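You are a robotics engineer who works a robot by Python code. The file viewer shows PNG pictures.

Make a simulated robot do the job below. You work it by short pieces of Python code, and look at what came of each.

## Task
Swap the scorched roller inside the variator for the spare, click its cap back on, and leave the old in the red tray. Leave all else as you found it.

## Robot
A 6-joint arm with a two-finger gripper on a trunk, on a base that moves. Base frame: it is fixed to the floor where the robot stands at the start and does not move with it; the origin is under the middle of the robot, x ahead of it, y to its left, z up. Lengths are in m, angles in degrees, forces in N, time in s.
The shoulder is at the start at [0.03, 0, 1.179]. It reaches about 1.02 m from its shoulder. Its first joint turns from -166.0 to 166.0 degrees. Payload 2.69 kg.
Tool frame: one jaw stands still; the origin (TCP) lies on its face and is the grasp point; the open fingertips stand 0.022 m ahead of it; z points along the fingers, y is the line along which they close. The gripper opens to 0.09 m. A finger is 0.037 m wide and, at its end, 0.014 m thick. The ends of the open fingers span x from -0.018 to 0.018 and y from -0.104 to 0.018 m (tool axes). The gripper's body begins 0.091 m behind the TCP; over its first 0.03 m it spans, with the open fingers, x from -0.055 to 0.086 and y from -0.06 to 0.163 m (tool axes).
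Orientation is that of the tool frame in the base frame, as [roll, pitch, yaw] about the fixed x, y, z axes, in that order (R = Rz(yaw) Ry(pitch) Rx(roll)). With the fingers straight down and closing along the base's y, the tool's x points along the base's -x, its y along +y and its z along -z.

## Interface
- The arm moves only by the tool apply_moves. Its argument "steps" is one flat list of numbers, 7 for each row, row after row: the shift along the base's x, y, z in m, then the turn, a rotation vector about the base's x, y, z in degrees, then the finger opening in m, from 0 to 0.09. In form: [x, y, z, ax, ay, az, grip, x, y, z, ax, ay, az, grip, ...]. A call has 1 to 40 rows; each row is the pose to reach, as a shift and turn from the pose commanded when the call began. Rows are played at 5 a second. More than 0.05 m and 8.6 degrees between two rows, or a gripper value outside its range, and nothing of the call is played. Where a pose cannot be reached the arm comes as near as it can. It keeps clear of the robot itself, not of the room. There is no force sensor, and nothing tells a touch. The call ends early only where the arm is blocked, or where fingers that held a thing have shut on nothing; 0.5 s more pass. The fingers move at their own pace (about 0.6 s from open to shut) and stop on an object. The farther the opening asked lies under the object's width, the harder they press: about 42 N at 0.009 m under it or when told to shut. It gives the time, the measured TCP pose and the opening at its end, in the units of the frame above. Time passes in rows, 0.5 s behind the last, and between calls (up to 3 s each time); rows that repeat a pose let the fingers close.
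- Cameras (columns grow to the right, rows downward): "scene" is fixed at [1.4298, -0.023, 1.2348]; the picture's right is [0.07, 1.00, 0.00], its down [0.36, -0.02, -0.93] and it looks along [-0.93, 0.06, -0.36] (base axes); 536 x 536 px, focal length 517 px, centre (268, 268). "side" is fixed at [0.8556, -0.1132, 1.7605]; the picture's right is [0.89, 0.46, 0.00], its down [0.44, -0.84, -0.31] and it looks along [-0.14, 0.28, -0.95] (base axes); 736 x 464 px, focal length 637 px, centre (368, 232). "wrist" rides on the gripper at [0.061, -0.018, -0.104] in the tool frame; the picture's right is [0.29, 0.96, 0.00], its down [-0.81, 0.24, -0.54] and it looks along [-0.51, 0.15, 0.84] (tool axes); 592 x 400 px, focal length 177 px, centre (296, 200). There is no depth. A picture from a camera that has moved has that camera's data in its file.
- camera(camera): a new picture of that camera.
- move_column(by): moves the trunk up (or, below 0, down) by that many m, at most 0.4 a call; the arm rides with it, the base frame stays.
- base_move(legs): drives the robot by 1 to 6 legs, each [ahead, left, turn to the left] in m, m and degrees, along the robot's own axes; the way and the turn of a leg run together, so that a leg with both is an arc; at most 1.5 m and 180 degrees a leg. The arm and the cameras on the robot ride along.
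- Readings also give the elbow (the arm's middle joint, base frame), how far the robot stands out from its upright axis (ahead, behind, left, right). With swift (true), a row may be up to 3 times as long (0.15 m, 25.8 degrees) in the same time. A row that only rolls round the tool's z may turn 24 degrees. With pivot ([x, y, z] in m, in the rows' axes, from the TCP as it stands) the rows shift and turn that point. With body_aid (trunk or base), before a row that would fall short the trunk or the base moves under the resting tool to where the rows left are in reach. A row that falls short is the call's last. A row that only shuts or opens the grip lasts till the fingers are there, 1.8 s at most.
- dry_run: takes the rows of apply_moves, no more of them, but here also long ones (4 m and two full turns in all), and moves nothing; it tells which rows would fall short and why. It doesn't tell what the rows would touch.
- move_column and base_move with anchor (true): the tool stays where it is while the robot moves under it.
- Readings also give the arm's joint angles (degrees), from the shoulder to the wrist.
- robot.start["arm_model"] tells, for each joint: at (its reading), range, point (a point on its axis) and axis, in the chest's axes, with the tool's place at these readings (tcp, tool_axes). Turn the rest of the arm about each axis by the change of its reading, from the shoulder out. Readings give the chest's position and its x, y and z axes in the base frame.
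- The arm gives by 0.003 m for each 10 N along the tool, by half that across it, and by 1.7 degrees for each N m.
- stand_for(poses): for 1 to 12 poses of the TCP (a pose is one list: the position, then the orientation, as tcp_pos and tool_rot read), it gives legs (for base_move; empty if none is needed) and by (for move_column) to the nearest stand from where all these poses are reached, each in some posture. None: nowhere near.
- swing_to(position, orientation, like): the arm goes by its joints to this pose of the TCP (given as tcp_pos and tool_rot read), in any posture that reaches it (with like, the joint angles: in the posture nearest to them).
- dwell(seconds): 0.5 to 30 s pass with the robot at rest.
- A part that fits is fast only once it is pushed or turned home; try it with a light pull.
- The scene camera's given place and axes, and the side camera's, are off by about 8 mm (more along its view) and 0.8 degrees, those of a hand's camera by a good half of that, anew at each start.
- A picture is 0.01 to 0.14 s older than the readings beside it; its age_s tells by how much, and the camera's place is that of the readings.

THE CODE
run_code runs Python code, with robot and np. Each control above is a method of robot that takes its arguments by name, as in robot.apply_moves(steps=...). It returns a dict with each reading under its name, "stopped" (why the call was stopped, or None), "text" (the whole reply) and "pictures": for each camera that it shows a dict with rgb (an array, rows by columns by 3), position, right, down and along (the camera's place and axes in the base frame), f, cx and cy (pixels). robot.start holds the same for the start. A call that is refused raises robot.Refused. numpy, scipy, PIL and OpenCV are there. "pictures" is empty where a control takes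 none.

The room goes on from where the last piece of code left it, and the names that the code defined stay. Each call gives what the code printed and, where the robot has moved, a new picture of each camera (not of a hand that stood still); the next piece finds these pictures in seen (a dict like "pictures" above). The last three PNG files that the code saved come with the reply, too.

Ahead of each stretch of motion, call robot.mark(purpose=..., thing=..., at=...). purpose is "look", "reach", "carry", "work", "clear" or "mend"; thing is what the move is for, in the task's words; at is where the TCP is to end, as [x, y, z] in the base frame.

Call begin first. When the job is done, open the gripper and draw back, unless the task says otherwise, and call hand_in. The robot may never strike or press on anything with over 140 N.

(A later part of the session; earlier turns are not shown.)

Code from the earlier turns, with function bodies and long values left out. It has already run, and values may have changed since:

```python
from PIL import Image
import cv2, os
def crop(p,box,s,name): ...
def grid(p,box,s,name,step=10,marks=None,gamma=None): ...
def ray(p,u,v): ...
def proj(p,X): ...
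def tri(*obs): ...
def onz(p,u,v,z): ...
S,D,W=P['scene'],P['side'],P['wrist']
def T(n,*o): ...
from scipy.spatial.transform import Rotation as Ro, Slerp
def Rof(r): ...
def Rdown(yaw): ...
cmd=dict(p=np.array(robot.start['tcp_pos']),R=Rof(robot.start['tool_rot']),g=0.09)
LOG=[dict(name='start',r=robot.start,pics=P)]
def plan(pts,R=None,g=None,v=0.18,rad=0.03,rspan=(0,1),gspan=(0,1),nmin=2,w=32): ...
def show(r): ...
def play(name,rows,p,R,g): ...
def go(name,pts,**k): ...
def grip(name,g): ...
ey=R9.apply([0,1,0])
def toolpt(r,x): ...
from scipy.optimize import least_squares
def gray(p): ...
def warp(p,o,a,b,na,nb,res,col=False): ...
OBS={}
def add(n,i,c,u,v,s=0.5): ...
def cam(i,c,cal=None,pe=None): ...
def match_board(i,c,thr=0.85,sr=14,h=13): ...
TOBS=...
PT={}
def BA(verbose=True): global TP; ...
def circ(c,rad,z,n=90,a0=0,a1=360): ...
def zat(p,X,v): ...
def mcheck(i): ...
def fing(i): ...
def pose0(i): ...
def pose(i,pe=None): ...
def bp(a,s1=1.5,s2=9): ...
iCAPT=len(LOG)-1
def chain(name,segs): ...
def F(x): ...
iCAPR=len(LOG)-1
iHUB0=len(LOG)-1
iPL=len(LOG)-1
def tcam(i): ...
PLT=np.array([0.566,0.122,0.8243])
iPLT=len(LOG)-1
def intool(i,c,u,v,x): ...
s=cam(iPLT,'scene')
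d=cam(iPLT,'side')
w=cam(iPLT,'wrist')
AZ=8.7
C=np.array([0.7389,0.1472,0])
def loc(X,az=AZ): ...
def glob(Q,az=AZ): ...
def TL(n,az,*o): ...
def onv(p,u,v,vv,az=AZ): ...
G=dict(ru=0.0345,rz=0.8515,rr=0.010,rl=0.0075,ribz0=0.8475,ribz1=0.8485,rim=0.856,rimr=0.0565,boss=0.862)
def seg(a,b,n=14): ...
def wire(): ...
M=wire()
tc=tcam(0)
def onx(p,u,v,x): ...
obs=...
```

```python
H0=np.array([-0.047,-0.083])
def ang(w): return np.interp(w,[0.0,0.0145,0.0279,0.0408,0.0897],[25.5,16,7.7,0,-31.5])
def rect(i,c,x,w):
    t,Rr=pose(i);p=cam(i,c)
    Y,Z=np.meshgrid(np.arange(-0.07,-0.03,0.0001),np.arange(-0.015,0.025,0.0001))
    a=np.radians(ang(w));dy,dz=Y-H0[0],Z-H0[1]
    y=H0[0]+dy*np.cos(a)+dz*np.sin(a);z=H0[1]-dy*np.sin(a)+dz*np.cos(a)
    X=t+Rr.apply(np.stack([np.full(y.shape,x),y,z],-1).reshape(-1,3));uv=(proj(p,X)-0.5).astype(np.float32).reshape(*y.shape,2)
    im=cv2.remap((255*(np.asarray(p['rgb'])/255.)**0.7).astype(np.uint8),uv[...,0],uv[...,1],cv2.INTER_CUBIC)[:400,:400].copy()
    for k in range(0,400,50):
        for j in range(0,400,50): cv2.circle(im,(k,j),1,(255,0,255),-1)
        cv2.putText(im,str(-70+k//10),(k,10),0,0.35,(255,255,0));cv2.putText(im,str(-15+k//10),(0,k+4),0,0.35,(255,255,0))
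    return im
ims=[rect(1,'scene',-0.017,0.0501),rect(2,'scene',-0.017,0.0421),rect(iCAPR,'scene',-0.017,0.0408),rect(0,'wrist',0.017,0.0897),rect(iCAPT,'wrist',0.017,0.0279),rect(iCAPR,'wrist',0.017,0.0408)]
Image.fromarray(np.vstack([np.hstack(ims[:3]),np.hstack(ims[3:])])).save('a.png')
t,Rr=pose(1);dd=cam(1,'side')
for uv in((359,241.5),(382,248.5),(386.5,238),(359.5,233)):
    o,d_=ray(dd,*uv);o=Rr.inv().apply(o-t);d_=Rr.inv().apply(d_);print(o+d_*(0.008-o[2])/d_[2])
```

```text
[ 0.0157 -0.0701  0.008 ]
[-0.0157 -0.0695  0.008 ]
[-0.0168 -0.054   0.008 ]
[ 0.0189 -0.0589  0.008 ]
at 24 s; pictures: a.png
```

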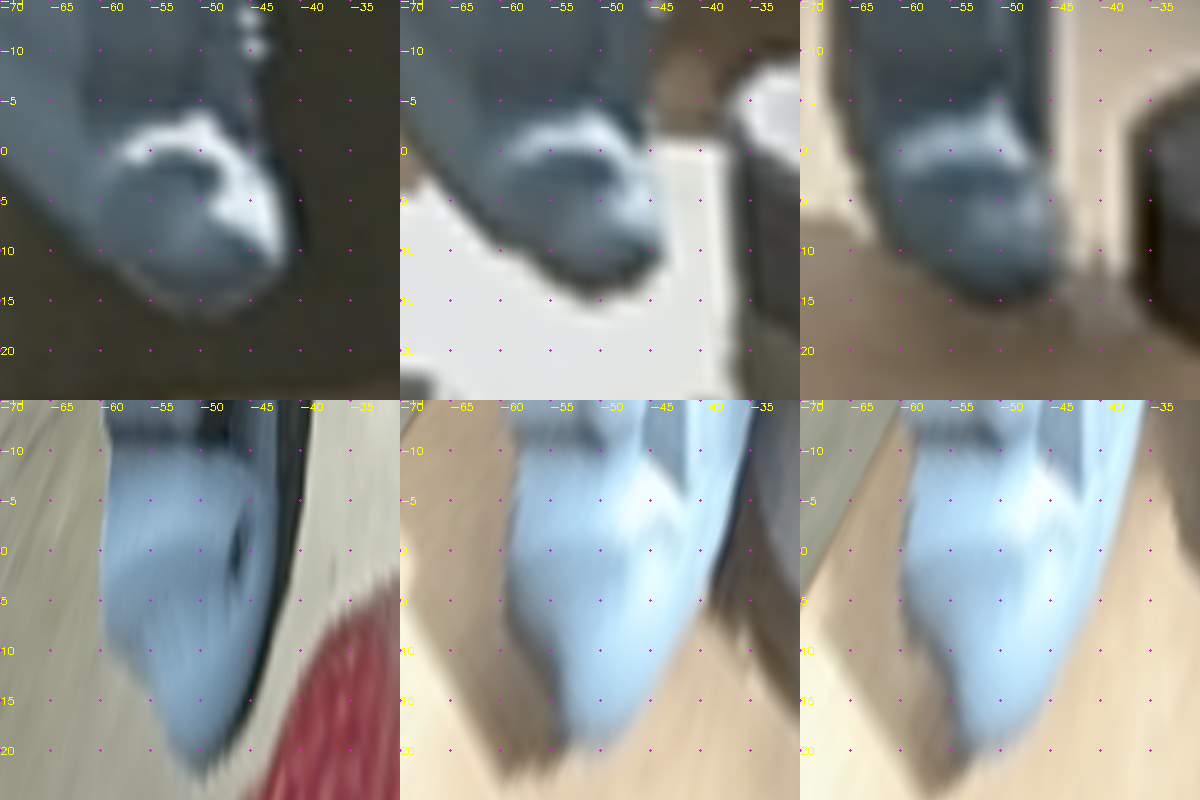

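```python
RU,RZ,RR,RL=0.0355,0.852,0.009,0.0073
def sdbox(p,c,h):
    q=np.abs(p-c)-h;return np.linalg.norm(np.maximum(q,0),axis=1)+np.minimum(q.max(1),0)
def sd2(a,b): return np.hypot(np.maximum(a,0),np.maximum(b,0))+np.minimum(np.maximum(a,b),0)
def rz(p,a):
    a=np.radians(a);return np.c_[p[:,0]*np.cos(a)+p[:,1]*np.sin(a),-p[:,0]*np.sin(a)+p[:,1]*np.cos(a),p[:,2]]
def obst(p):
    r=np.hypot(p[:,0],p[:,1]);o={}
    o['rim']=sd2(np.abs(r-0.058)-0.002,p[:,2]-0.8565);o['boss']=sd2(r-0.015,p[:,2]-0.862);o['shaft']=sd2(r-0.0085,p[:,2]-0.886);o['floor']=p[:,2]-0.843
    o['fin']=sdbox(rz(p,30),[0.0523,0,0.855],[0.0055,0.0016,0.017])
    for k in(-60,0,60):
        q=rz(p,k)
        if k:o['nb%d'%k]=sd2(np.hypot(q[:,0]-RU,q[:,2]-RZ)-RR,np.abs(q[:,1])-0.0077)
        o['rib%d'%k]=sdbox(q,[0.039,0,0.845],[0.0175,0.0105,0.0048])
    return o
def prof(pts,n=0.001):
    o=[]
    for a,b in zip(pts[:-1],pts[1:]): o.append(np.linspace(a,b,max(2,min(12,int(np.linalg.norm(np.subtract(a,b))/n)))))
    return np.vstack(o)
def extr(yz,hw): 
    xs=np.linspace(-hw,hw,17);return np.vstack([np.c_[np.full(len(yz),x),yz] for x in xs])
FIX=extr(prof([(0,-0.02),(0,0.008),(0,0.022),(0.010,0.0215),(0.0113,0.008),(0.0125,-0.02)]),0.0155)
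t_=np.linspace(0,2*np.pi,25)
MOV=np.r_[extr(np.c_[-0.050+0.008*np.cos(t_),0.008+0.008*np.sin(t_)],0.0182),extr(prof([(-0.061,-0.02),(-0.061,0.006),(-0.057,0.012)]),0.0162)]
def swing(P_,a):
    a=np.radians(a);dy,dz=P_[:,1]-H0[0],P_[:,2]-H0[1]
    return np.c_[P_[:,0],H0[0]+dy*np.cos(a)+dz*np.sin(a),H0[1]-dy*np.sin(a)+dz*np.cos(a)]
def Rloc(al,ph,side=1):
    # local frame u,v,z. ph>0: hand leans inward (to -u). al>0: hand leans to the moving finger's side
    return Ro.from_euler('y',-ph,degrees=True)*Rdown(0 if side>0 else 180)*Ro.from_euler('x',-al,degrees=True)
def grasp(al,ph,xr,zA,side=1):
    R=Rloc(al,ph,side);up=Ro.from_euler('y',-ph,degrees=True).apply([0,0,1])
    A=np.array([RU,side*RL,RZ])+up*RR
    t=A-R.apply([xr,0,zA])
    aa=np.arange(0,28,0.1);Q=np.vstack([swing(np.array([[xr,-0.050,0.008]]),a) for a in aa]) if 'QQ' not in globals() else QQ+[xr,0,0]
    Qw=t+R.apply(Q);dl=(A-Qw)@up;dist=sd2(-side*Qw[:,1]-RL,-dl)-0.008
    k=np.argmax(dist<0)
    return R,t,aa[k],dl[k]
QQ=np.vstack([swing(np.array([[0,-0.050,0.008]]),a) for a in np.arange(0,28,0.1)])
def clear(al,ph,xr,zA,side=1,gap=0.001,op=0.004,full=False):
    R,t,a,dl=grasp(al,ph,xr,zA,side);t2=t+[0,side*gap,0]
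    f=obst(np.r_[t+R.apply(FIX),t2+R.apply(FIX)]);m=obst(np.r_[t+R.apply(swing(MOV,a)),t2+R.apply(swing(MOV,a-np.degrees(op/0.09)))])
    o={'F'+k:v.min() for k,v in f.items()};o.update({'M'+k:v.min() for k,v in m.items()})
    if full: return {k:round(v*1000,1) for k,v in o.items() if v<0.005},a,dl
    k=min(o,key=o.get);return o[k],k,dl
print(Rloc(25,0).apply([0,0,1]),Rloc(0,25).apply([0,0,1]))
res=[]
for side in(1,):
  for al in(15,20,25,30):
    for ph in(-30,0,15,25,35,45):
        best=None
        for xr in np.arange(-0.012,0.0121,0.002):
            for dlt in (0.002,):
                zs=np.arange(0.002,0.018,0.0005);z=zs[np.argmin([abs(grasp(al,ph,xr,z,side)[3]-dlt) for z in zs])]
                c,k,dl=clear(al,ph,xr,z,side)
                if best is None or c>best[0]:best=(c,k,xr,z,dl)
        print(side,al,ph,'clear %.1f %s xr %.0f zA %.1f dl %.1f'%(best[0]*1000,best[1],best[2]*1000,best[3]*1000,best[4]*1000))
```

```text
[ 0.      0.4226 -0.9063] [ 0.4226  0.     -0.9063]
1 15 -30 clear -0.9 Mnb-60 xr -10 zA 8.5 dl 2.1
1 15 0 clear -2.0 Frim xr 12 zA 8.5 dl 2.1
1 15 15 clear -1.8 Mrim xr 8 zA 8.5 dl 2.1
1 15 25 clear -0.4 Frib0 xr 12 zA 8.5 dl 2.1
1 15 35 clear -0.7 Mnb-60 xr 12 zA 8.5 dl 2.1
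1 15 45 clear -1.8 Mnb-60 xr 12 zA 8.5 dl 2.1
1 20 -30 clear -1.2 Mnb-60 xr -12 zA 10.5 dl 1.8
1 20 0 clear -2.0 Mrim xr 12 zA 10.5 dl 1.8
1 20 15 clear -1.8 Mrim xr 12 zA 10.5 dl 1.8
1 20 25 clear 0.3 Mnb-60 xr 12 zA 10.5 dl 1.8
1 20 35 clear -0.4 Mnb-60 xr 12 zA 10.5 dl 1.8
1 20 45 clear -2.0 Mnb-60 xr 12 zA 10.5 dl 1.8
1 25 -30 clear -1.9 Mnb-60 xr -10 zA 12.0 dl 2.0
1 25 0 clear -2.0 Mrim xr 6 zA 12.0 dl 2.0
1 25 15 clear -1.9 Mrim xr 10 zA 12.0 dl 2.0
1 25 25 clear 0.2 Mrim xr 12 zA 12.0 dl 2.0
1 25 35 clear -0.9 Mnb-60 xr 12 zA 12.0 dl 2.0
1 25 45 clear -2.9 Fshaft xr 12 zA 12.0 dl 2.0
1 30 -30 clear -2.6 Mnb-60 xr -4 zA 13.5 dl 2.2
1 30 0 clear -2.0 Mrim xr 8 zA 13.5 dl 2.2
1 30 15 clear -2.0 Mrim xr 12 zA 13.5 dl 2.2
1 30 25 clear -0.5 Mrim xr 12 zA 13.5 dl 2.2
1 30 35 clear -0.4 Mrib0 xr 12 zA 13.5 dl 2.2
1 30 45 clear -5.2 Fshaft xr 12 zA 13.5 dl 2.2
at 24 s; pictures: none, as the robot has not moved
```

```python
RC=np.array([RU,0,RZ])
def closest_roller(p,rc=RC):
    q=p-rc;r=np.hypot(q[:,0],q[:,2]);k=np.minimum(1,RR/np.maximum(r,1e-9))
    return rc+np.c_[q[:,0]*k,np.clip(q[:,1],-RL,RL),q[:,2]*k]
def Rgen(al,ph,ga): return Rloc(al,ph)*Ro.from_euler('y',ga,degrees=True)
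XS=np.linspace(-0.0165,0.0165,67)
def grasp2(al,ph,ga,xr,zA):
    R=Rgen(al,ph,ga);up=Ro.from_euler('y',-ph,degrees=True).apply([0,0,1])
    A=RC+[0,RL,0]+up*RR;t=A-R.apply([xr,0,zA]);Rm=R.as_matrix()
    lo,hi=0,20
    for _ in range(12):
        a=(lo+hi)/2;Q=t+swing(np.c_[XS,np.full(67,-0.05),np.full(67,0.008)],a)@Rm.T
        Bc=closest_roller(Q);dd=np.linalg.norm(Q-Bc,axis=1)
        if dd.min()<0.008:hi=a
        else:lo=a
    m=dd<dd.min()+0.00015;B=Bc[m].mean(0);n=B-Q[m].mean(0);n/=np.linalg.norm(n)
    L=(A-B)/np.linalg.norm(A-B)
    return R,t,a,np.degrees(np.arccos(L@n)),np.degrees(np.arccos(L@Rm[:,1])),B-RC
def clear2(x,gap=0.001,op=0.0035,full=False):
    R,t,a,f1,f2,B=grasp2(*x);t2=t+[0,gap,0];Rm=R.as_matrix().T
    f=obst(np.r_[t+FIX@Rm,t2+FIX@Rm]);m=obst(np.r_[t+swing(MOV,a)@Rm,t2+swing(MOV,a-np.degrees(op/0.09))@Rm])
    o={'F'+k:v.min() for k,v in f.items()};o.update({'M'+k:v.min() for k,v in m.items()})
    if full: return {k:round(float(v)*1000,1) for k,v in o.items() if v<0.004},round(a,1),round(f1,1),round(f2,1),B
    return min(o.values()),f1,f2
from scipy.optimize import differential_evolution
for lim in (12,22):
    def cost(x):
        c,f1,f2=clear2(x);return -c*1000+0.3*max(0,f1-lim)+0.3*max(0,f2-22)
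    s_=differential_evolution(cost,[(8,30),(-40,60),(-30,30),(-0.0115,0.0115),(0.006,0.017)],maxiter=25,popsize=10,seed=1,polish=False)
    print(lim,s_.x,clear2(s_.x,full=True))
for x in ([20,27,0,0.011,0.012],[20,27,0,0.011,0.013],[22,28,0,0.011,0.013],[20,25,0,0.009,0.013],[15,27,0,0.011,0.0115],[20,0,0,0.005,0.016]): print(x,clear2(x,full=True))
```

```text
12 [ 21.664  -30.3332   0.8644  -0.0111   0.0136] ({'Ffin': 1.6, 'Frib0': 1.1, 'Mrim': 1.7, 'Mnb-60': 1.1, 'Mrib0': 1.5}, 18.9, np.float64(12.0), np.float64(20.8), array([ 0.0046, -0.0073,  0.0075]))
22 [ 19.8091 -22.0233   8.6129  -0.0115   0.0139] ({'Ffin': 2.0, 'Frib0': 2.0, 'Mrim': 1.9, 'Mnb-60': 1.9, 'Mrib0': 1.9}, 19.0, np.float64(20.3), np.float64(20.4), array([ 0.0055, -0.0073,  0.007 ]))
[20, 27, 0, 0.011, 0.012] ({'Ffin': 1.3, 'Frib0': 0.2, 'Mrim': 2.9, 'Mnb-60': -0.3, 'Mrib-60': 2.2, 'Mrib0': 0.7}, 18.3, np.float64(5.4), np.float64(17.9), array([-0.0038, -0.0073,  0.0075]))
[20, 27, 0, 0.011, 0.013] ({'Ffin': 1.4, 'Frib0': 0.6, 'Mnb-60': -0.1, 'Mrib-60': 2.5, 'Mrib0': 1.8}, 18.6, np.float64(11.2), np.float64(19.1), array([-0.004 , -0.0073,  0.0078]))
[22, 28, 0, 0.011, 0.013] ({'Ffin': 1.3, 'Frib0': 0.7, 'Mrim': 3.5, 'Mnb-60': -0.6, 'Mrib-60': 2.3, 'Mrib0': 1.0}, 18.6, np.float64(6.5), np.float64(20.6), array([-0.0041, -0.0073,  0.0076]))
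[20, 25, 0, 0.009, 0.013] ({'Ffin': 1.5, 'Frib0': -0.1, 'Mrim': 3.5, 'Mnb-60': -1.5, 'Mrib-60': 1.3, 'Mrib0': 1.2}, 18.6, np.float64(11.2), np.float64(19.1), array([-0.0037, -0.0073,  0.0079]))
[15, 27, 0, 0.011, 0.0115] ({'Frim': 3.7, 'Ffin': 1.5, 'Frib0': -0.5, 'Mnb-60': -0.4, 'Mrib-60': 2.6, 'Mrib0': 1.9}, 18.2, np.float64(11.8), np.float64(14.3), array([-0.004 , -0.0073,  0.0079]))
[20, 0, 0, 0.005, 0.016] ({'Frim': -0.9, 'Ffin': 2.6, 'Mrim': -0.3, 'Mnb-60': -0.1}, 20.0, np.float64(36.8), np.float64(19.8), array([-0.    , -0.0073,  0.0089]))
at 24 s; pictures: none, as the robot has not moved
```

```python
RAZ=Ro.from_euler('z',AZ,degrees=True)
for lim,xm in ((14,0.0115),(20,0.0115),(20,0.0125)):
    def cost(x):
        c,f1,f2=clear2(x);return -c*1000+0.3*max(0,f1-lim)+0.3*max(0,f2-22)
    s_=differential_evolution(cost,[(10,28),(0,60),(-30,30),(0.004,xm),(0.008,0.017)],maxiter=30,popsize=10,seed=1,polish=False)
    print(lim,s_.x,clear2(s_.x,full=True))
for x in ([20,27,0,0.011,0.013],[21,-28,2,-0.011,0.0137]):
    R,t,*_=grasp2(*x);pp=glob(t);e=(RAZ*R).as_euler('xyz',degrees=True)
    print(pp,e,robot.stand_for(poses=[F([*pp,*e])])['text'])
```

```text
14 [22.599  20.6497  2.9385  0.0115  0.014 ] ({'Frim': 3.4, 'Ffin': 1.6, 'Frib0': 2.4, 'Mrim': 1.5, 'Mnb-60': 1.6, 'Mrib-60': 4.0, 'Mrib0': 2.6}, 19.0, np.float64(13.3), np.float64(22.1), array([-0.0021, -0.0073,  0.0086]))
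20 [19.6485 18.4161  3.7326  0.0111  0.0138] ({'Frim': 1.9, 'Ffin': 1.8, 'Frib0': 2.2, 'Mrim': 1.8, 'Mnb-60': 1.8, 'Mrib0': 3.7}, 19.1, np.float64(19.9), np.float64(19.4), array([-0.0019, -0.0073,  0.0087]))
20 [21.3713 15.146  -1.8653  0.0124  0.0143] ({'Frim': 3.3, 'Ffin': 2.1, 'Frib0': 3.2, 'Mrim': 2.5, 'Mnb-60': 2.1, 'Mrib0': 3.7}, 19.3, np.float64(19.8), np.float64(21.0), array([-0.0028, -0.0073,  0.0084]))
[0.7737 0.1554 0.8759] [ 160.    27.  -171.3] legs: [[0.075, 0.0, 0.0]]
by: 0.0
[0.7747 0.155  0.8765] [ 158.6002  -29.8647 -170.4736] legs: [[0.75, -0.225, 0.0]]
by: 0.0
at 24 s; pictures: scene, wrist, side
```

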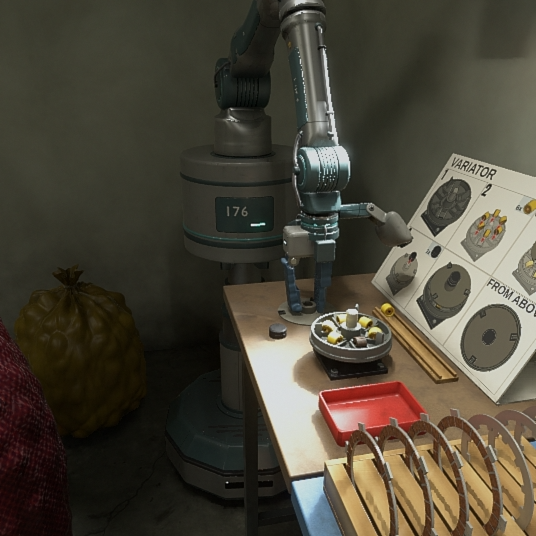

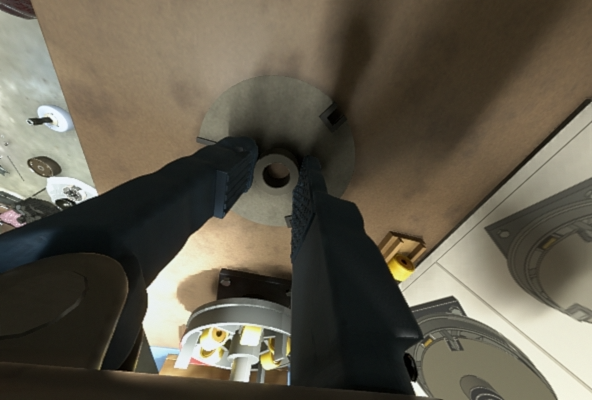

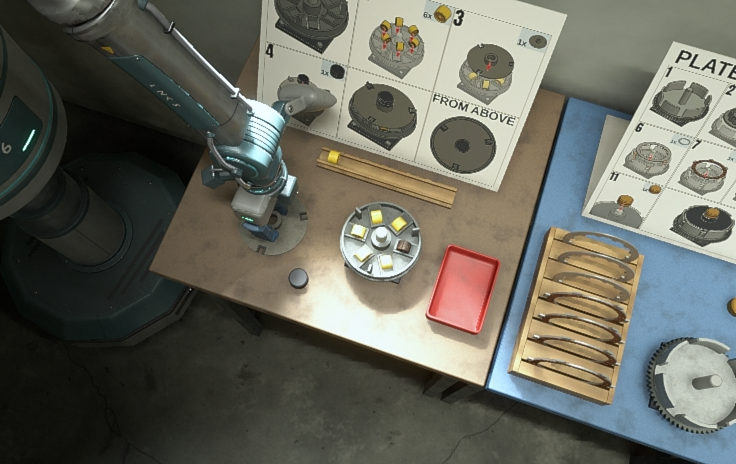

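```python
AM=robot.start['arm_model']
def fk(q,chest=None):
    R=np.eye(3);t=np.zeros(3);pts=[]
    for k in range(7):
        pts.append(R@np.array(AM['point'][k])+t)
        ax=np.array(AM['axis'][k])
        if not ax.any(): continue
        Rk=Ro.from_rotvec(ax/np.linalg.norm(ax)*np.radians(q[k]-AM['at'][k])).as_matrix();p=np.array(AM['point'][k])
        t=t+R@(p-Rk@p);R=R@Rk
    cp=np.array(LOG[-1]['r']['chest position']);cR=np.array(LOG[-1]['r']['chest axes']).T
    return cp+cR@(R@np.array(AM['tcp'])+t),Ro.from_matrix(cR@R@np.array(AM['tool_axes']).T),cp+np.array(pts)@cR.T
def ik(p,R,q0=None):
    q0=np.array(LOG[-1]['r']['joint angles'] if q0 is None else q0,float)
    def f(x):
        a,b,_=fk(np.insert(x,2,0));return np.r_[(a-p)*10,(b*R.inv()).as_rotvec()]
    s=least_squares(f,np.delete(q0,2));return np.round(np.insert(s.x,2,0),1),round(s.cost,6)
def dry(poses):
    rows=[[*(np.array(p)-cmd['p']),*(R*cmd['R'].inv()).as_rotvec(degrees=True),cmd['g']] for p,R in poses]
    return robot.dry_run(steps=F(np.ravel(rows)))['text']
print(fk(LOG[-1]['r']['joint angles'])[0])
XG=[22,20,1.5,0.011,0.0133]
print(clear2(XG,full=True))
R,t,*_=grasp2(*XG);PG=glob(t);RG=RAZ*R
print(PG,ik(PG,RG),dry([(PG+[0,0,0.06],RG),(PG,RG)]))
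TR=(PT['tray2']+PT['tray3'])/2;print('tray',TR)
off=PG-glob(RC)
PTR=np.array([TR[0]-0.005,TR[1],0.8035+RR+0.001])+off
print(PTR,ik(PTR,RG),dry([(PG+[0,0,0.06],RG),(PTR+[0,0,0.08],RG),(PTR,RG)]))
for yw in(90,-90):
  for ph in (0,10,20,-10,-20):
    Rs=Ro.from_euler('z',AZ+yw,degrees=True)*Rloc(22,ph);q,c=ik(PT['spare']+[0,0,0.024],Rs,[-20,50,0,90,0,40,10-yw])
    print(yw,ph,q,c,'z',Rs.apply([0,0,1]),'x',Rs.apply([1,0,0]))
```

```text
[0.5634 0.1225 0.8266]
({'Frim': 2.9, 'Ffin': 1.5, 'Frib0': 1.6, 'Mrim': 1.0, 'Mnb-60': 1.1, 'Mrib-60': 3.1, 'Mrib0': 2.0}, 18.7, np.float64(8.6), np.float64(21.0), array([-0.0024, -0.0073,  0.0084]))
[0.777  0.1555 0.8757] (array([ -4.5,  66.2,   0. ,  65.6,  39.7,  38.4, -37.9]), np.float64(0.0)) every row is in reach
tray [0.8805 0.1457 0.8243]
[0.8785 0.1486 0.8372] (array([ -3.7,  94.3,   0. ,  11.6,  27.7,  56.2, -20.1]), np.float64(0.003627)) would fall short: row 2, 3 (row 2: the arm is stretched; short by 0.011 m and 0.0 degrees; no clear posture reaches the last pose from here; it does with the base 0.1 m ahead and 0.0 to the left; it does with the tool turned by [8.0, -27.0, -11.0] degrees about the base axes; with body_aid the robot looks for a place from which the rows are in reach)
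90 0 [-21.2  70.6   0.   59.5   5.   71.4 -80. ] 0.0 z [-0.3703 -0.0567 -0.9272] x [ 0.1513 -0.9885 -0.    ]
90 10 [-18.2  69.8   0.   61.8  13.8  69.4 -89.8] 0.0 z [-0.3946  0.1025 -0.9131] x [ 0.149  -0.9735 -0.1736]
90 20 [-15.1  70.2   0.   63.   22.6  69.4 -99.8] 0.0 z [-0.4183  0.2568 -0.8713] x [ 0.1421 -0.9289 -0.342 ]
90 -10 [-24.2  72.5   0.   55.9  -3.1  75.5 -71.1] 0.0 z [-0.3459 -0.2158 -0.9131] x [ 0.149  -0.9735  0.1736]
90 -20 [-27.   75.5   0.   50.8 -10.6  81.3 -63.6] 0.0 z [-0.3223 -0.3701 -0.8713] x [ 0.1421 -0.9289  0.342 ]
-90 0 [-25.4  52.9   0.  103.2 -67.    6.6 172.4] 0.0 z [ 0.3703  0.0567 -0.9272] x [-0.1513  0.9885  0.    ]
-90 10 [-29.2  54.2   0.  100.6 -66.7  17.8 171.7] 0.0 z [ 0.3946 -0.1025 -0.9131] x [-0.149   0.9735 -0.1736]
-90 20 [-32.8  56.4   0.   97.2 -66.2  28.8 170.2] 0.0 z [ 0.4183 -0.2568 -0.8713] x [-0.1421  0.9289 -0.342 ]
-90 -10 [-21.4  52.7   0.  105.  108.6   4.7  -3.1] 0.0 z [ 0.3459  0.2158 -0.9131] x [-0.149   0.9735  0.1736]
-90 -20 [-17.4  53.5   0.  105.9 108.4  15.8  -3. ] 0.0 z [ 0.3223  0.3701 -0.8713] x [-0.1421  0.9289  0.342 ]
at 24 s; pictures: scene, wrist, side
```

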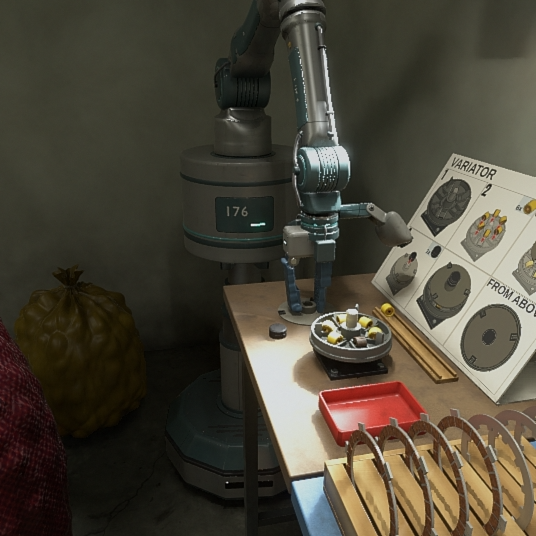

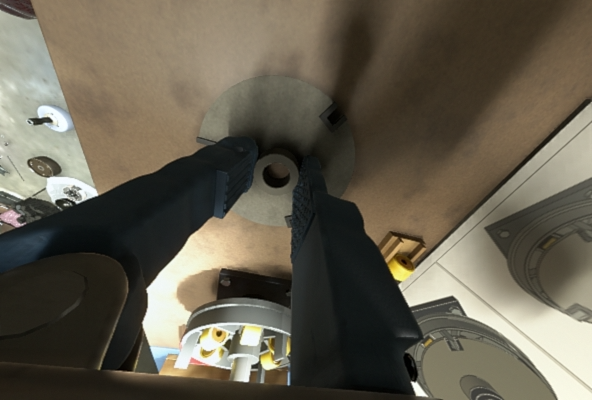

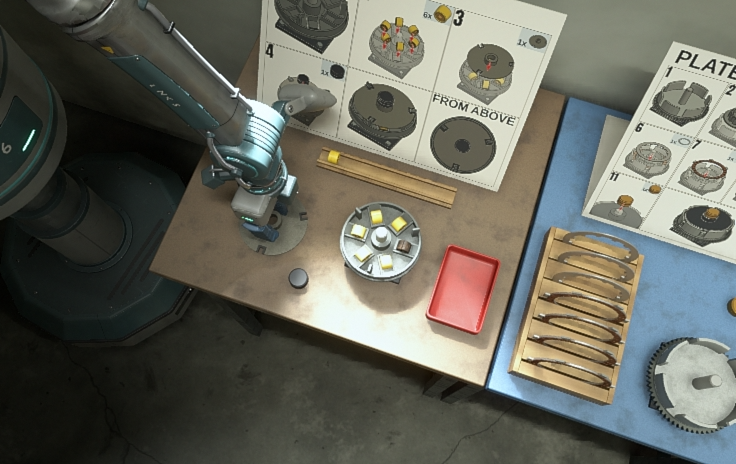

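```python
p1=PLT+ey*0.0025+[0,0,0.0015]
robot.mark(purpose='clear',thing='ramp plate of the variator',at=F(p1))
r=chain('release plate',[dict(hold=1,g=0.041,p=PLT+[0,0,0.0006]),dict(hold=1,p=p1)])
iPLR=len(LOG)-1
BIAS=np.array([0.0002,0.0002,0.0009])
tgt=PG+RAZ.apply([0,0.0012,0])+[0,0,0.022]-BIAS
robot.mark(purpose='reach',thing='scorched roller',at=F(tgt))
r=chain('above scorched',[dict(pts=[[p1[0],p1[1],0.948],[tgt[0],tgt[1],0.948],tgt],R=RG,g=0.019,v=0.15,rad=[0.06,0.025],rspan=(0.15,0.85),gspan=(0.2,0.7))])
iSH=len(LOG)-1
print(pose(-1)[0])
G.update(ru=RU,rz=RZ,rr=RR,rl=RL,ribz0=0.8495,ribz1=0.8495);M=wire()
s=cam(-1,'scene');grid(s,(300,270,410,370),10,'a.png',gamma=0.8,marks=proj(s,fing(-1)))
w=cam(-1,'wrist');grid(w,(220,90,360,220),8,'b.png',marks=proj(w,M))
w=cam(iPLR,'wrist');grid(w,(180,65,360,245),6,'c.png',gamma=0.6)
```

```text
stopped None | tcp [0.5642, 0.124, 0.8257] rot [-179.9, -0.1, -170.9] w 0.0412 | cmd [0.5656 0.1245 0.8258] err mm [-1.4 -0.5 -0.1] rot err [-0.11  0.08  0.1 ] | q [-13.1, 53.5, 0.0, 101.1, -0.1, 25.3, 4.1]
stopped None | tcp [0.7759, 0.1562, 0.8977] rot [158.3, 18.6, -170.8] w 0.0202 | cmd [0.7767 0.1565 0.8968] err mm [-0.8 -0.3  0.9] rot err [-0.1  -0.01 -0.13] | q [-4.8, 63.3, 0.0, 67.6, 38.8, 38.7, -36.6]
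[0.7765 0.1563 0.8972]
at 29 s; pictures: scene, wrist, side, a.png, b.png, c.png
```

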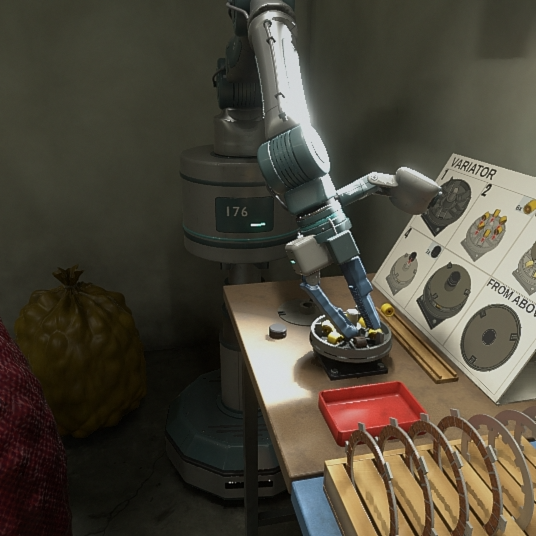

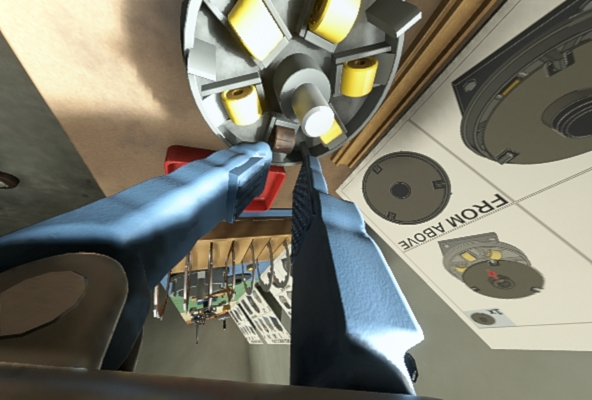

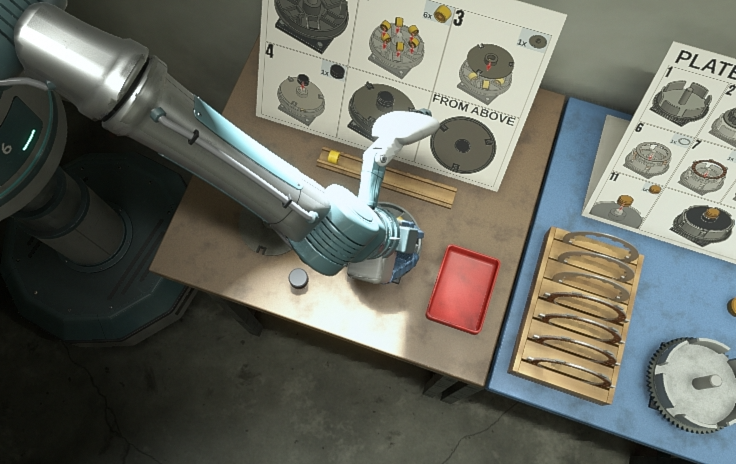

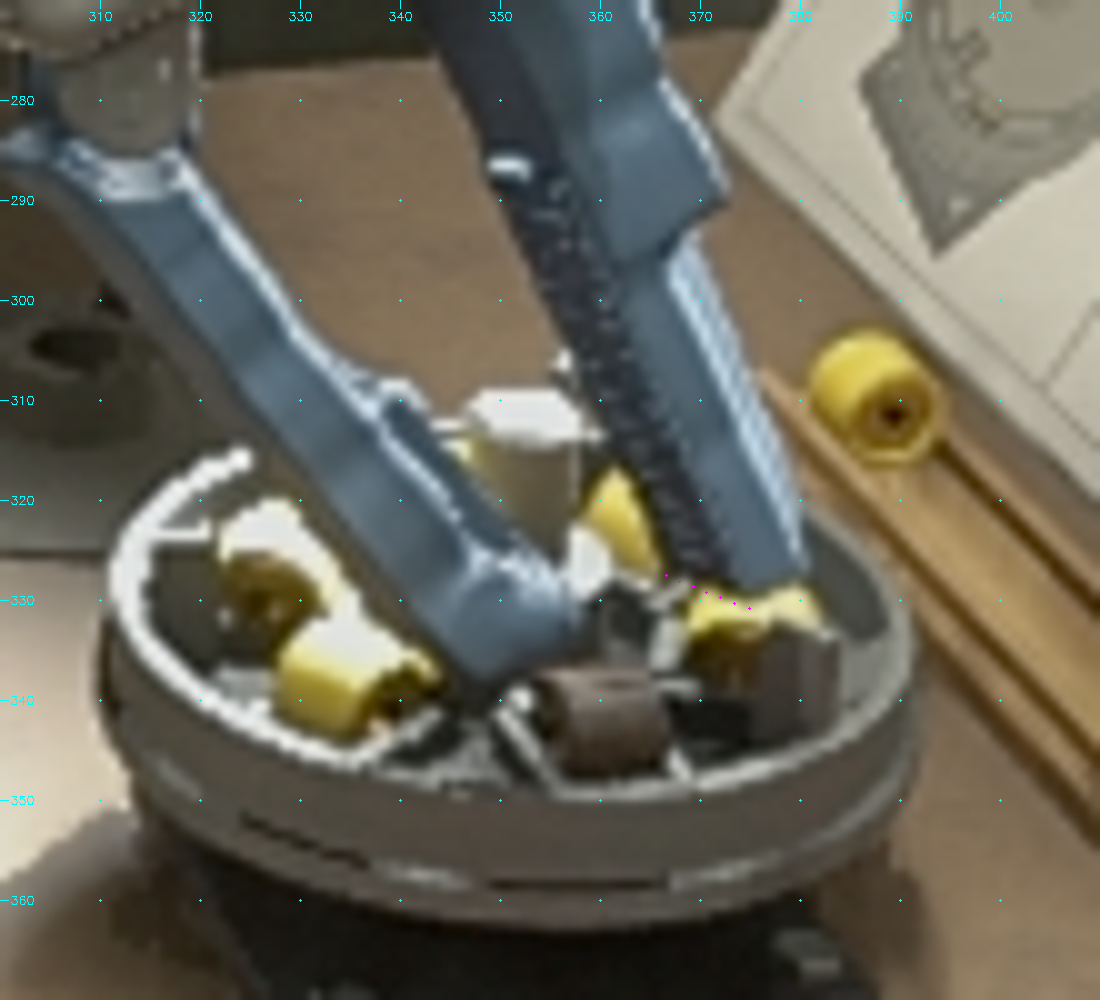

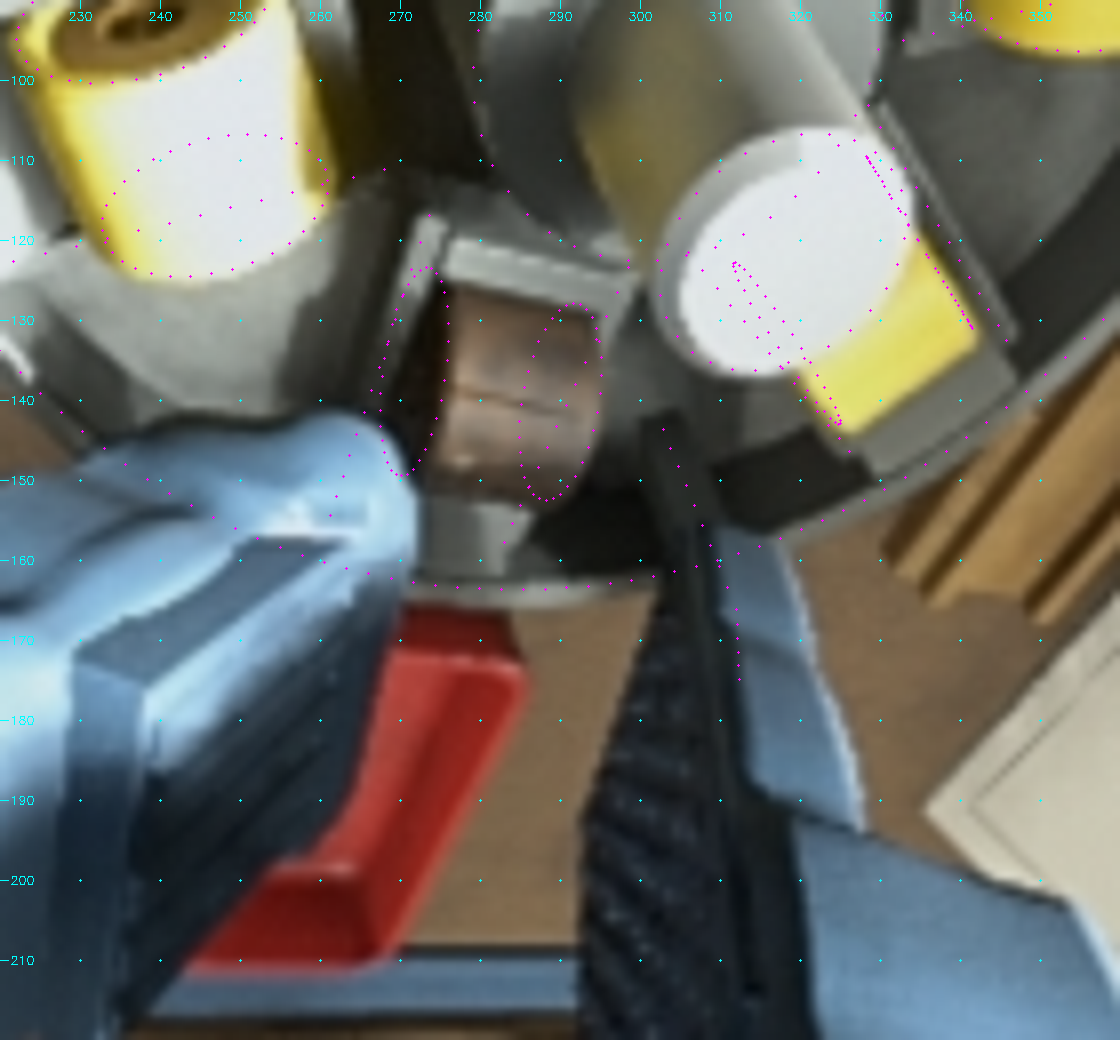

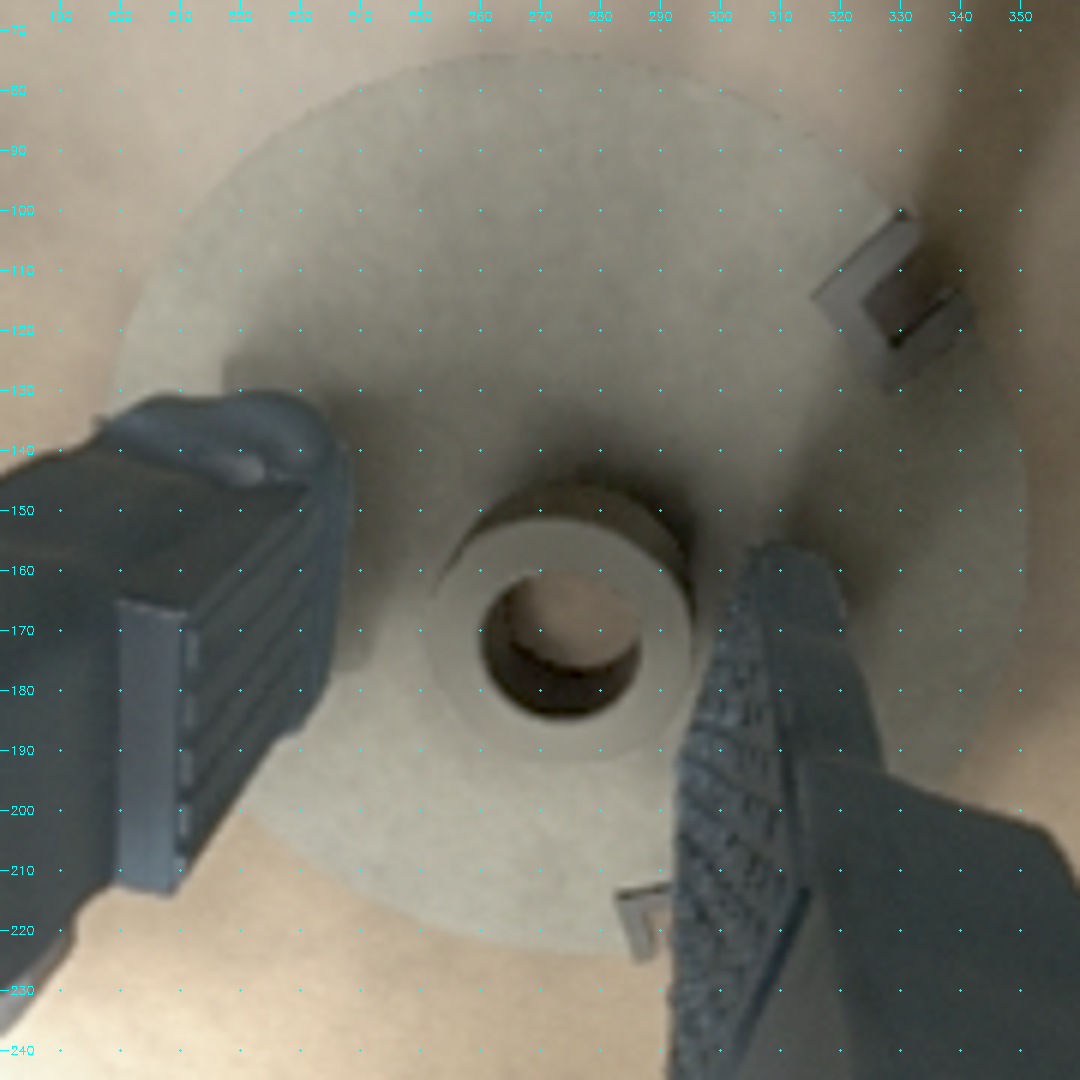

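```python
def fmodel(i,w=None):
    t,Rr=pose(i);w=LOG[i]['r']['width'] if w is None else w
    tt=np.linspace(0,2*np.pi,30)
    b=np.vstack([np.c_[np.full(30,x),-0.05+0.008*np.cos(tt),0.008+0.008*np.sin(tt)] for x in(-0.0175,0.0175)])
    k=np.vstack([np.c_[np.full(len(pp),x),pp] for pp in[prof([(-0.061,-0.02),(-0.061,0.006),(-0.057,0.012)])] for x in(-0.016,0.016)])
    f=np.vstack([np.c_[np.full(len(pp),x),pp] for pp in[prof([(0,-0.02),(0,0.008),(0,0.0212),(0.010,0.0212),(0.0113,0.008),(0.0125,-0.02)])] for x in(-0.0147,0.0147)])
    return t+Rr.apply(np.r_[swing(np.r_[b,k],ang(w)),f])
print(match_board(iSH,'wrist'))
add('shaft',iSH,'wrist',319.3,123.2)
BA(verbose=False)
s=cam(-1,'scene');grid(s,(325,300,390,355),17,'a.png',gamma=0.7,marks=proj(s,fmodel(-1)),step=5)
w=cam(-1,'wrist');grid(w,(180,0,420,200),5,'b.png',marks=proj(w,np.r_[M,fmodel(-1)]))
d=cam(-1,'side');grid(d,(370,225,435,290),15,'c.png',gamma=0.8,marks=proj(d,fmodel(-1)),step=5)
```

```text
13
rms 0.5179464042562456 TP [ 0.0145  0.0208 -0.0449] [0.0002 0.0008 0.0009]
scene [-11.8   0.4  -6.4] [ 0.1  -0.33  0.19] sd [1.4 1.7 2.2] [0.11 0.15 0.11]
side [-1.3 -3.9  1.5] [ 0.05 -0.12  0.27] sd [2.7 3.  2.2] [0.19 0.16 0.12]
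wrist [-9.4  0.5  5.9] [-0.19 -0.14  0.03] sd [0.4 0.2 0.9] [0.11 0.12 0.1 ]
pose 0 [0.  0.1 0. ] [-0.12 -0.04  0.  ]
pose 1 [ 0.1  0.3 -0. ] [ 0.1  -0.    0.03]
pose 2 [-0.1 -0.6 -0.2] [-0.03 -0.02 -0.02]
pose 3 [-0.3  0.5 -0. ] [-0.    0.02  0.01]
pose 4 [-0.1 -0.1  0.4] [0.02 0.04 0.08]
pose 5 [-0.2  0.1  0.2] [ 0.07 -0.06  0.12]
pose 7 [ 0.4  0.1 -0.1] [-0.08  0.01 -0.06]
pose 9 [ 0.2 -0.1  0.2] [ 0.03 -0.04 -0.07]
pose 10 [-0.1 -0.1 -0.5] [-0.01  0.14 -0.03]
pose 12 [ 0.1 -0.2  0. ] [ 0.06  0.04 -0.03]
at 29 s; pictures: a.png, b.png, c.png
```

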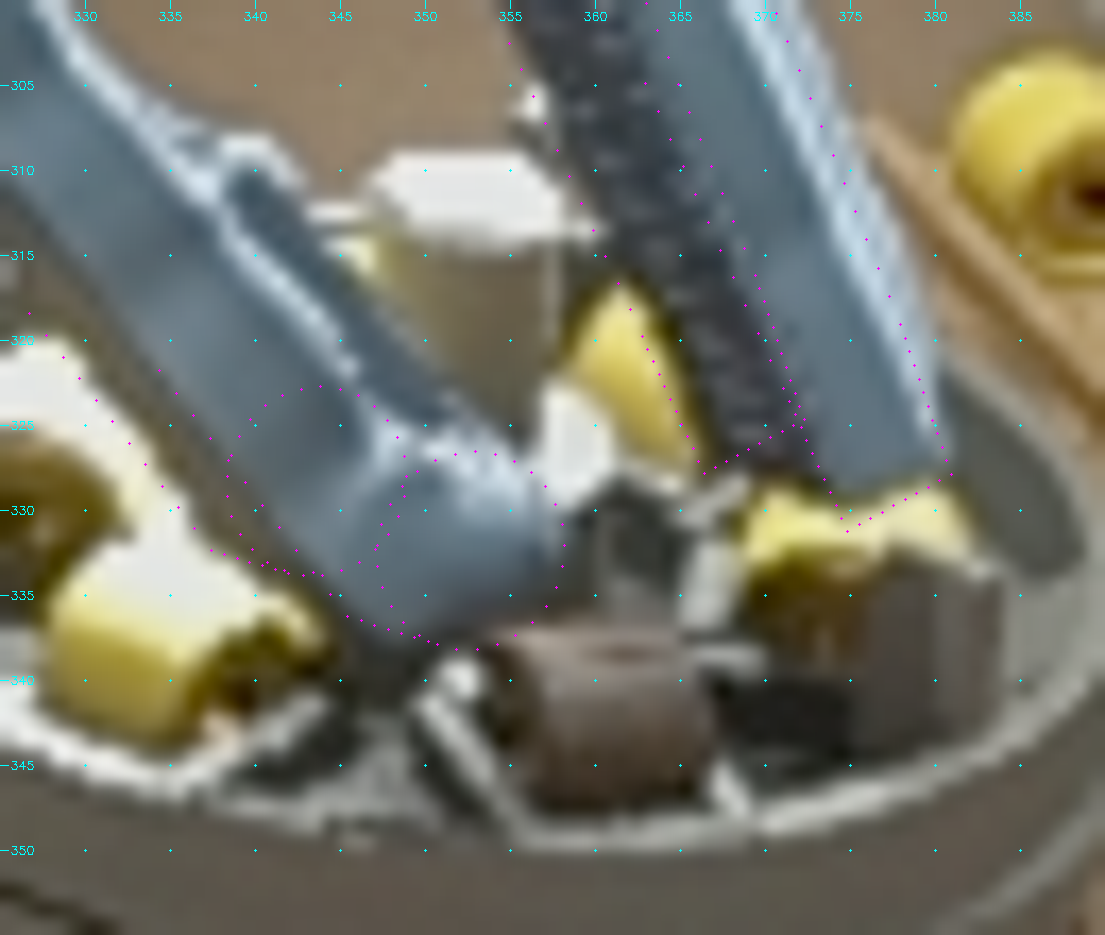

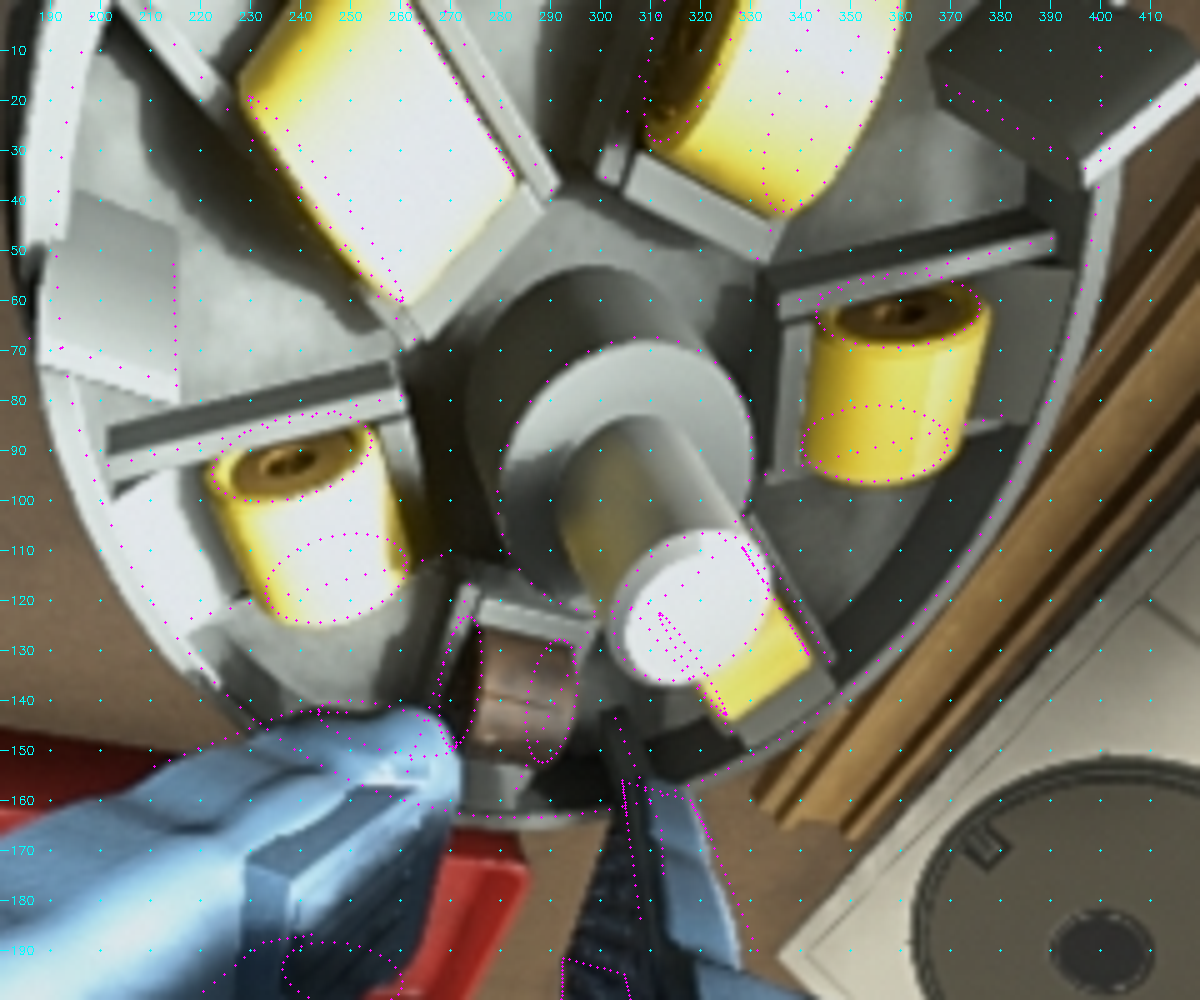

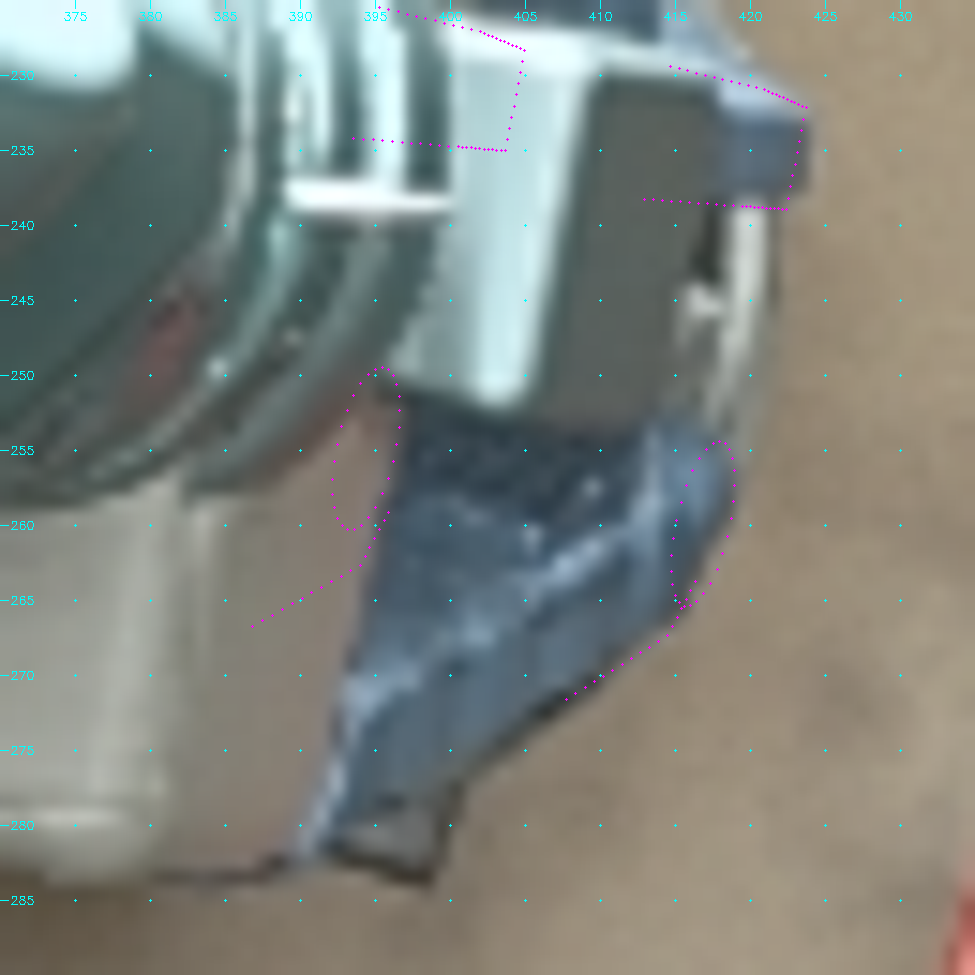

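```python
def clear3(t,R,w,thr=0.003):
    tl=loc(t);Rm=(RAZ.inv()*R).as_matrix().T
    pf=tl+FIX@Rm;pm=tl+swing(MOV,ang(w))@Rm
    f=obst(pf);m=obst(pm)
    for o,q in((f,pf),(m,pm)): o['roller']=sd2(np.hypot(q[:,0]-RU,q[:,2]-RZ)-RR,np.abs(q[:,1])-RL)
    o={'F'+k:v.min() for k,v in f.items()};o.update({'M'+k:v.min() for k,v in m.items()})
    return {k:round(float(v)*1000,1) for k,v in o.items() if v<thr or 'roller' in k}
t,Rr=pose(-1);print(t-cmd['p'])
for du in(0,0.0007):
  for dz in(-0.0215,-0.0222):
    for wv in(0.014,0.015,0.0165): print(du,dz,wv,clear3(t+RAZ.apply([du,0.0003,dz]),Rr,wv))
```

```text
[-0.     -0.0004  0.0005]
0 -0.0215 0.014 {'Frim': 3.0, 'Ffin': 1.4, 'Frib0': 1.9, 'Froller': 1.0, 'Mrim': 1.1, 'Mnb-60': 0.6, 'Mrib-60': 2.8, 'Mrib0': 2.2, 'Mroller': 2.0}
0 -0.0215 0.015 {'Frim': 3.0, 'Ffin': 1.4, 'Frib0': 1.9, 'Froller': 1.0, 'Mrim': 0.4, 'Mnb-60': 0.3, 'Mrib-60': 2.3, 'Mrib0': 2.3, 'Mroller': 2.8}
0 -0.0215 0.0165 {'Frim': 3.0, 'Ffin': 1.4, 'Frib0': 1.9, 'Froller': 1.0, 'Mrim': -0.4, 'Mnb-60': 0.1, 'Mrib-60': 1.4, 'Mrib0': 2.8, 'Mroller': 4.0}
0 -0.0222 0.014 {'Frim': 2.3, 'Ffin': 1.4, 'Frib0': 1.4, 'Froller': 0.9, 'Mrim': 0.6, 'Mnb-60': 0.6, 'Mrib-60': 2.3, 'Mrib0': 1.9, 'Mroller': 2.0}
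0 -0.0222 0.015 {'Frim': 2.3, 'Ffin': 1.4, 'Frib0': 1.4, 'Froller': 0.9, 'Mrim': 0.1, 'Mnb-60': 0.3, 'Mrib-60': 1.7, 'Mrib0': 1.8, 'Mroller': 2.8}
0 -0.0222 0.0165 {'Frim': 2.3, 'Ffin': 1.4, 'Frib0': 1.4, 'Froller': 0.9, 'Mrim': -0.7, 'Mnb-60': -0.1, 'Mrib-60': 1.0, 'Mrib0': 2.5, 'Mroller': 4.0}
0.0007 -0.0215 0.014 {'Frim': 2.8, 'Ffin': 1.5, 'Frib0': 1.9, 'Froller': 0.9, 'Mrim': 0.8, 'Mnb-60': 1.2, 'Mrib0': 2.2, 'Mroller': 2.0}
0.0007 -0.0215 0.015 {'Frim': 2.8, 'Ffin': 1.5, 'Frib0': 1.9, 'Froller': 0.9, 'Mrim': 0.2, 'Mnb-60': 0.9, 'Mrib-60': 2.7, 'Mrib0': 2.3, 'Mroller': 2.8}
0.0007 -0.0215 0.0165 {'Frim': 2.8, 'Ffin': 1.5, 'Frib0': 1.9, 'Froller': 0.9, 'Mrim': -0.6, 'Mnb-60': 0.6, 'Mrib-60': 1.9, 'Mrib0': 2.8, 'Mroller': 4.0}
0.0007 -0.0222 0.014 {'Frim': 2.2, 'Ffin': 1.5, 'Frib0': 1.4, 'Froller': 0.8, 'Mrim': 0.1, 'Mnb-60': 0.9, 'Mrib-60': 2.7, 'Mrib0': 1.9, 'Mroller': 2.0}
0.0007 -0.0222 0.015 {'Frim': 2.2, 'Ffin': 1.5, 'Frib0': 1.4, 'Froller': 0.8, 'Mrim': -0.4, 'Mnb-60': 0.9, 'Mrib-60': 2.2, 'Mrib0': 1.8, 'Mroller': 2.8}
0.0007 -0.0222 0.0165 {'Frim': 2.2, 'Ffin': 1.5, 'Frib0': 1.4, 'Froller': 0.8, 'Mrim': -1.1, 'Mnb-60': 0.5, 'Mrib-60': 1.5, 'Mrib0': 2.5, 'Mroller': 4.0}
at 29 s; pictures: none, as the robot has not moved
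```

```python
tgt=cmd['p']+RAZ.apply([0.0003,0.0004,-0.0218])
robot.mark(purpose='reach',thing='scorched roller',at=F(tgt))
rows,p_,R_,g_=plan([tgt],g=0.014,v=0.022);rows[:,6]=0.014
r=play('at scorched',rows,p_,R_,g_)
iS0=len(LOG)-1
print(pose(-1)[0],clear3(*pose(-1),r['width']))
s=cam(-1,'scene');grid(s,(325,310,390,365),15,'a.png',gamma=0.7,step=5)
w=cam(-1,'wrist');grid(w,(230,100,350,210),9,'b.png',gamma=0.8,marks=proj(w,M))
```

```text
stopped None | tcp [0.7769, 0.1539, 0.8799] rot [158.0, 18.7, -171.0] w 0.0141 | cmd [0.7769 0.1569 0.875 ] err mm [ 0.  -3.   4.9] rot err [ 0.2  -0.06 -0.23] | q [-4.6, 65.2, 0.0, 66.7, 39.8, 38.0, -37.9]
[0.7768 0.1539 0.88  ] {'Froller': 0.4, 'Mnb-60': 1.1, 'Mroller': 4.9}
at 31 s; pictures: scene, wrist, side, a.png, b.png
```

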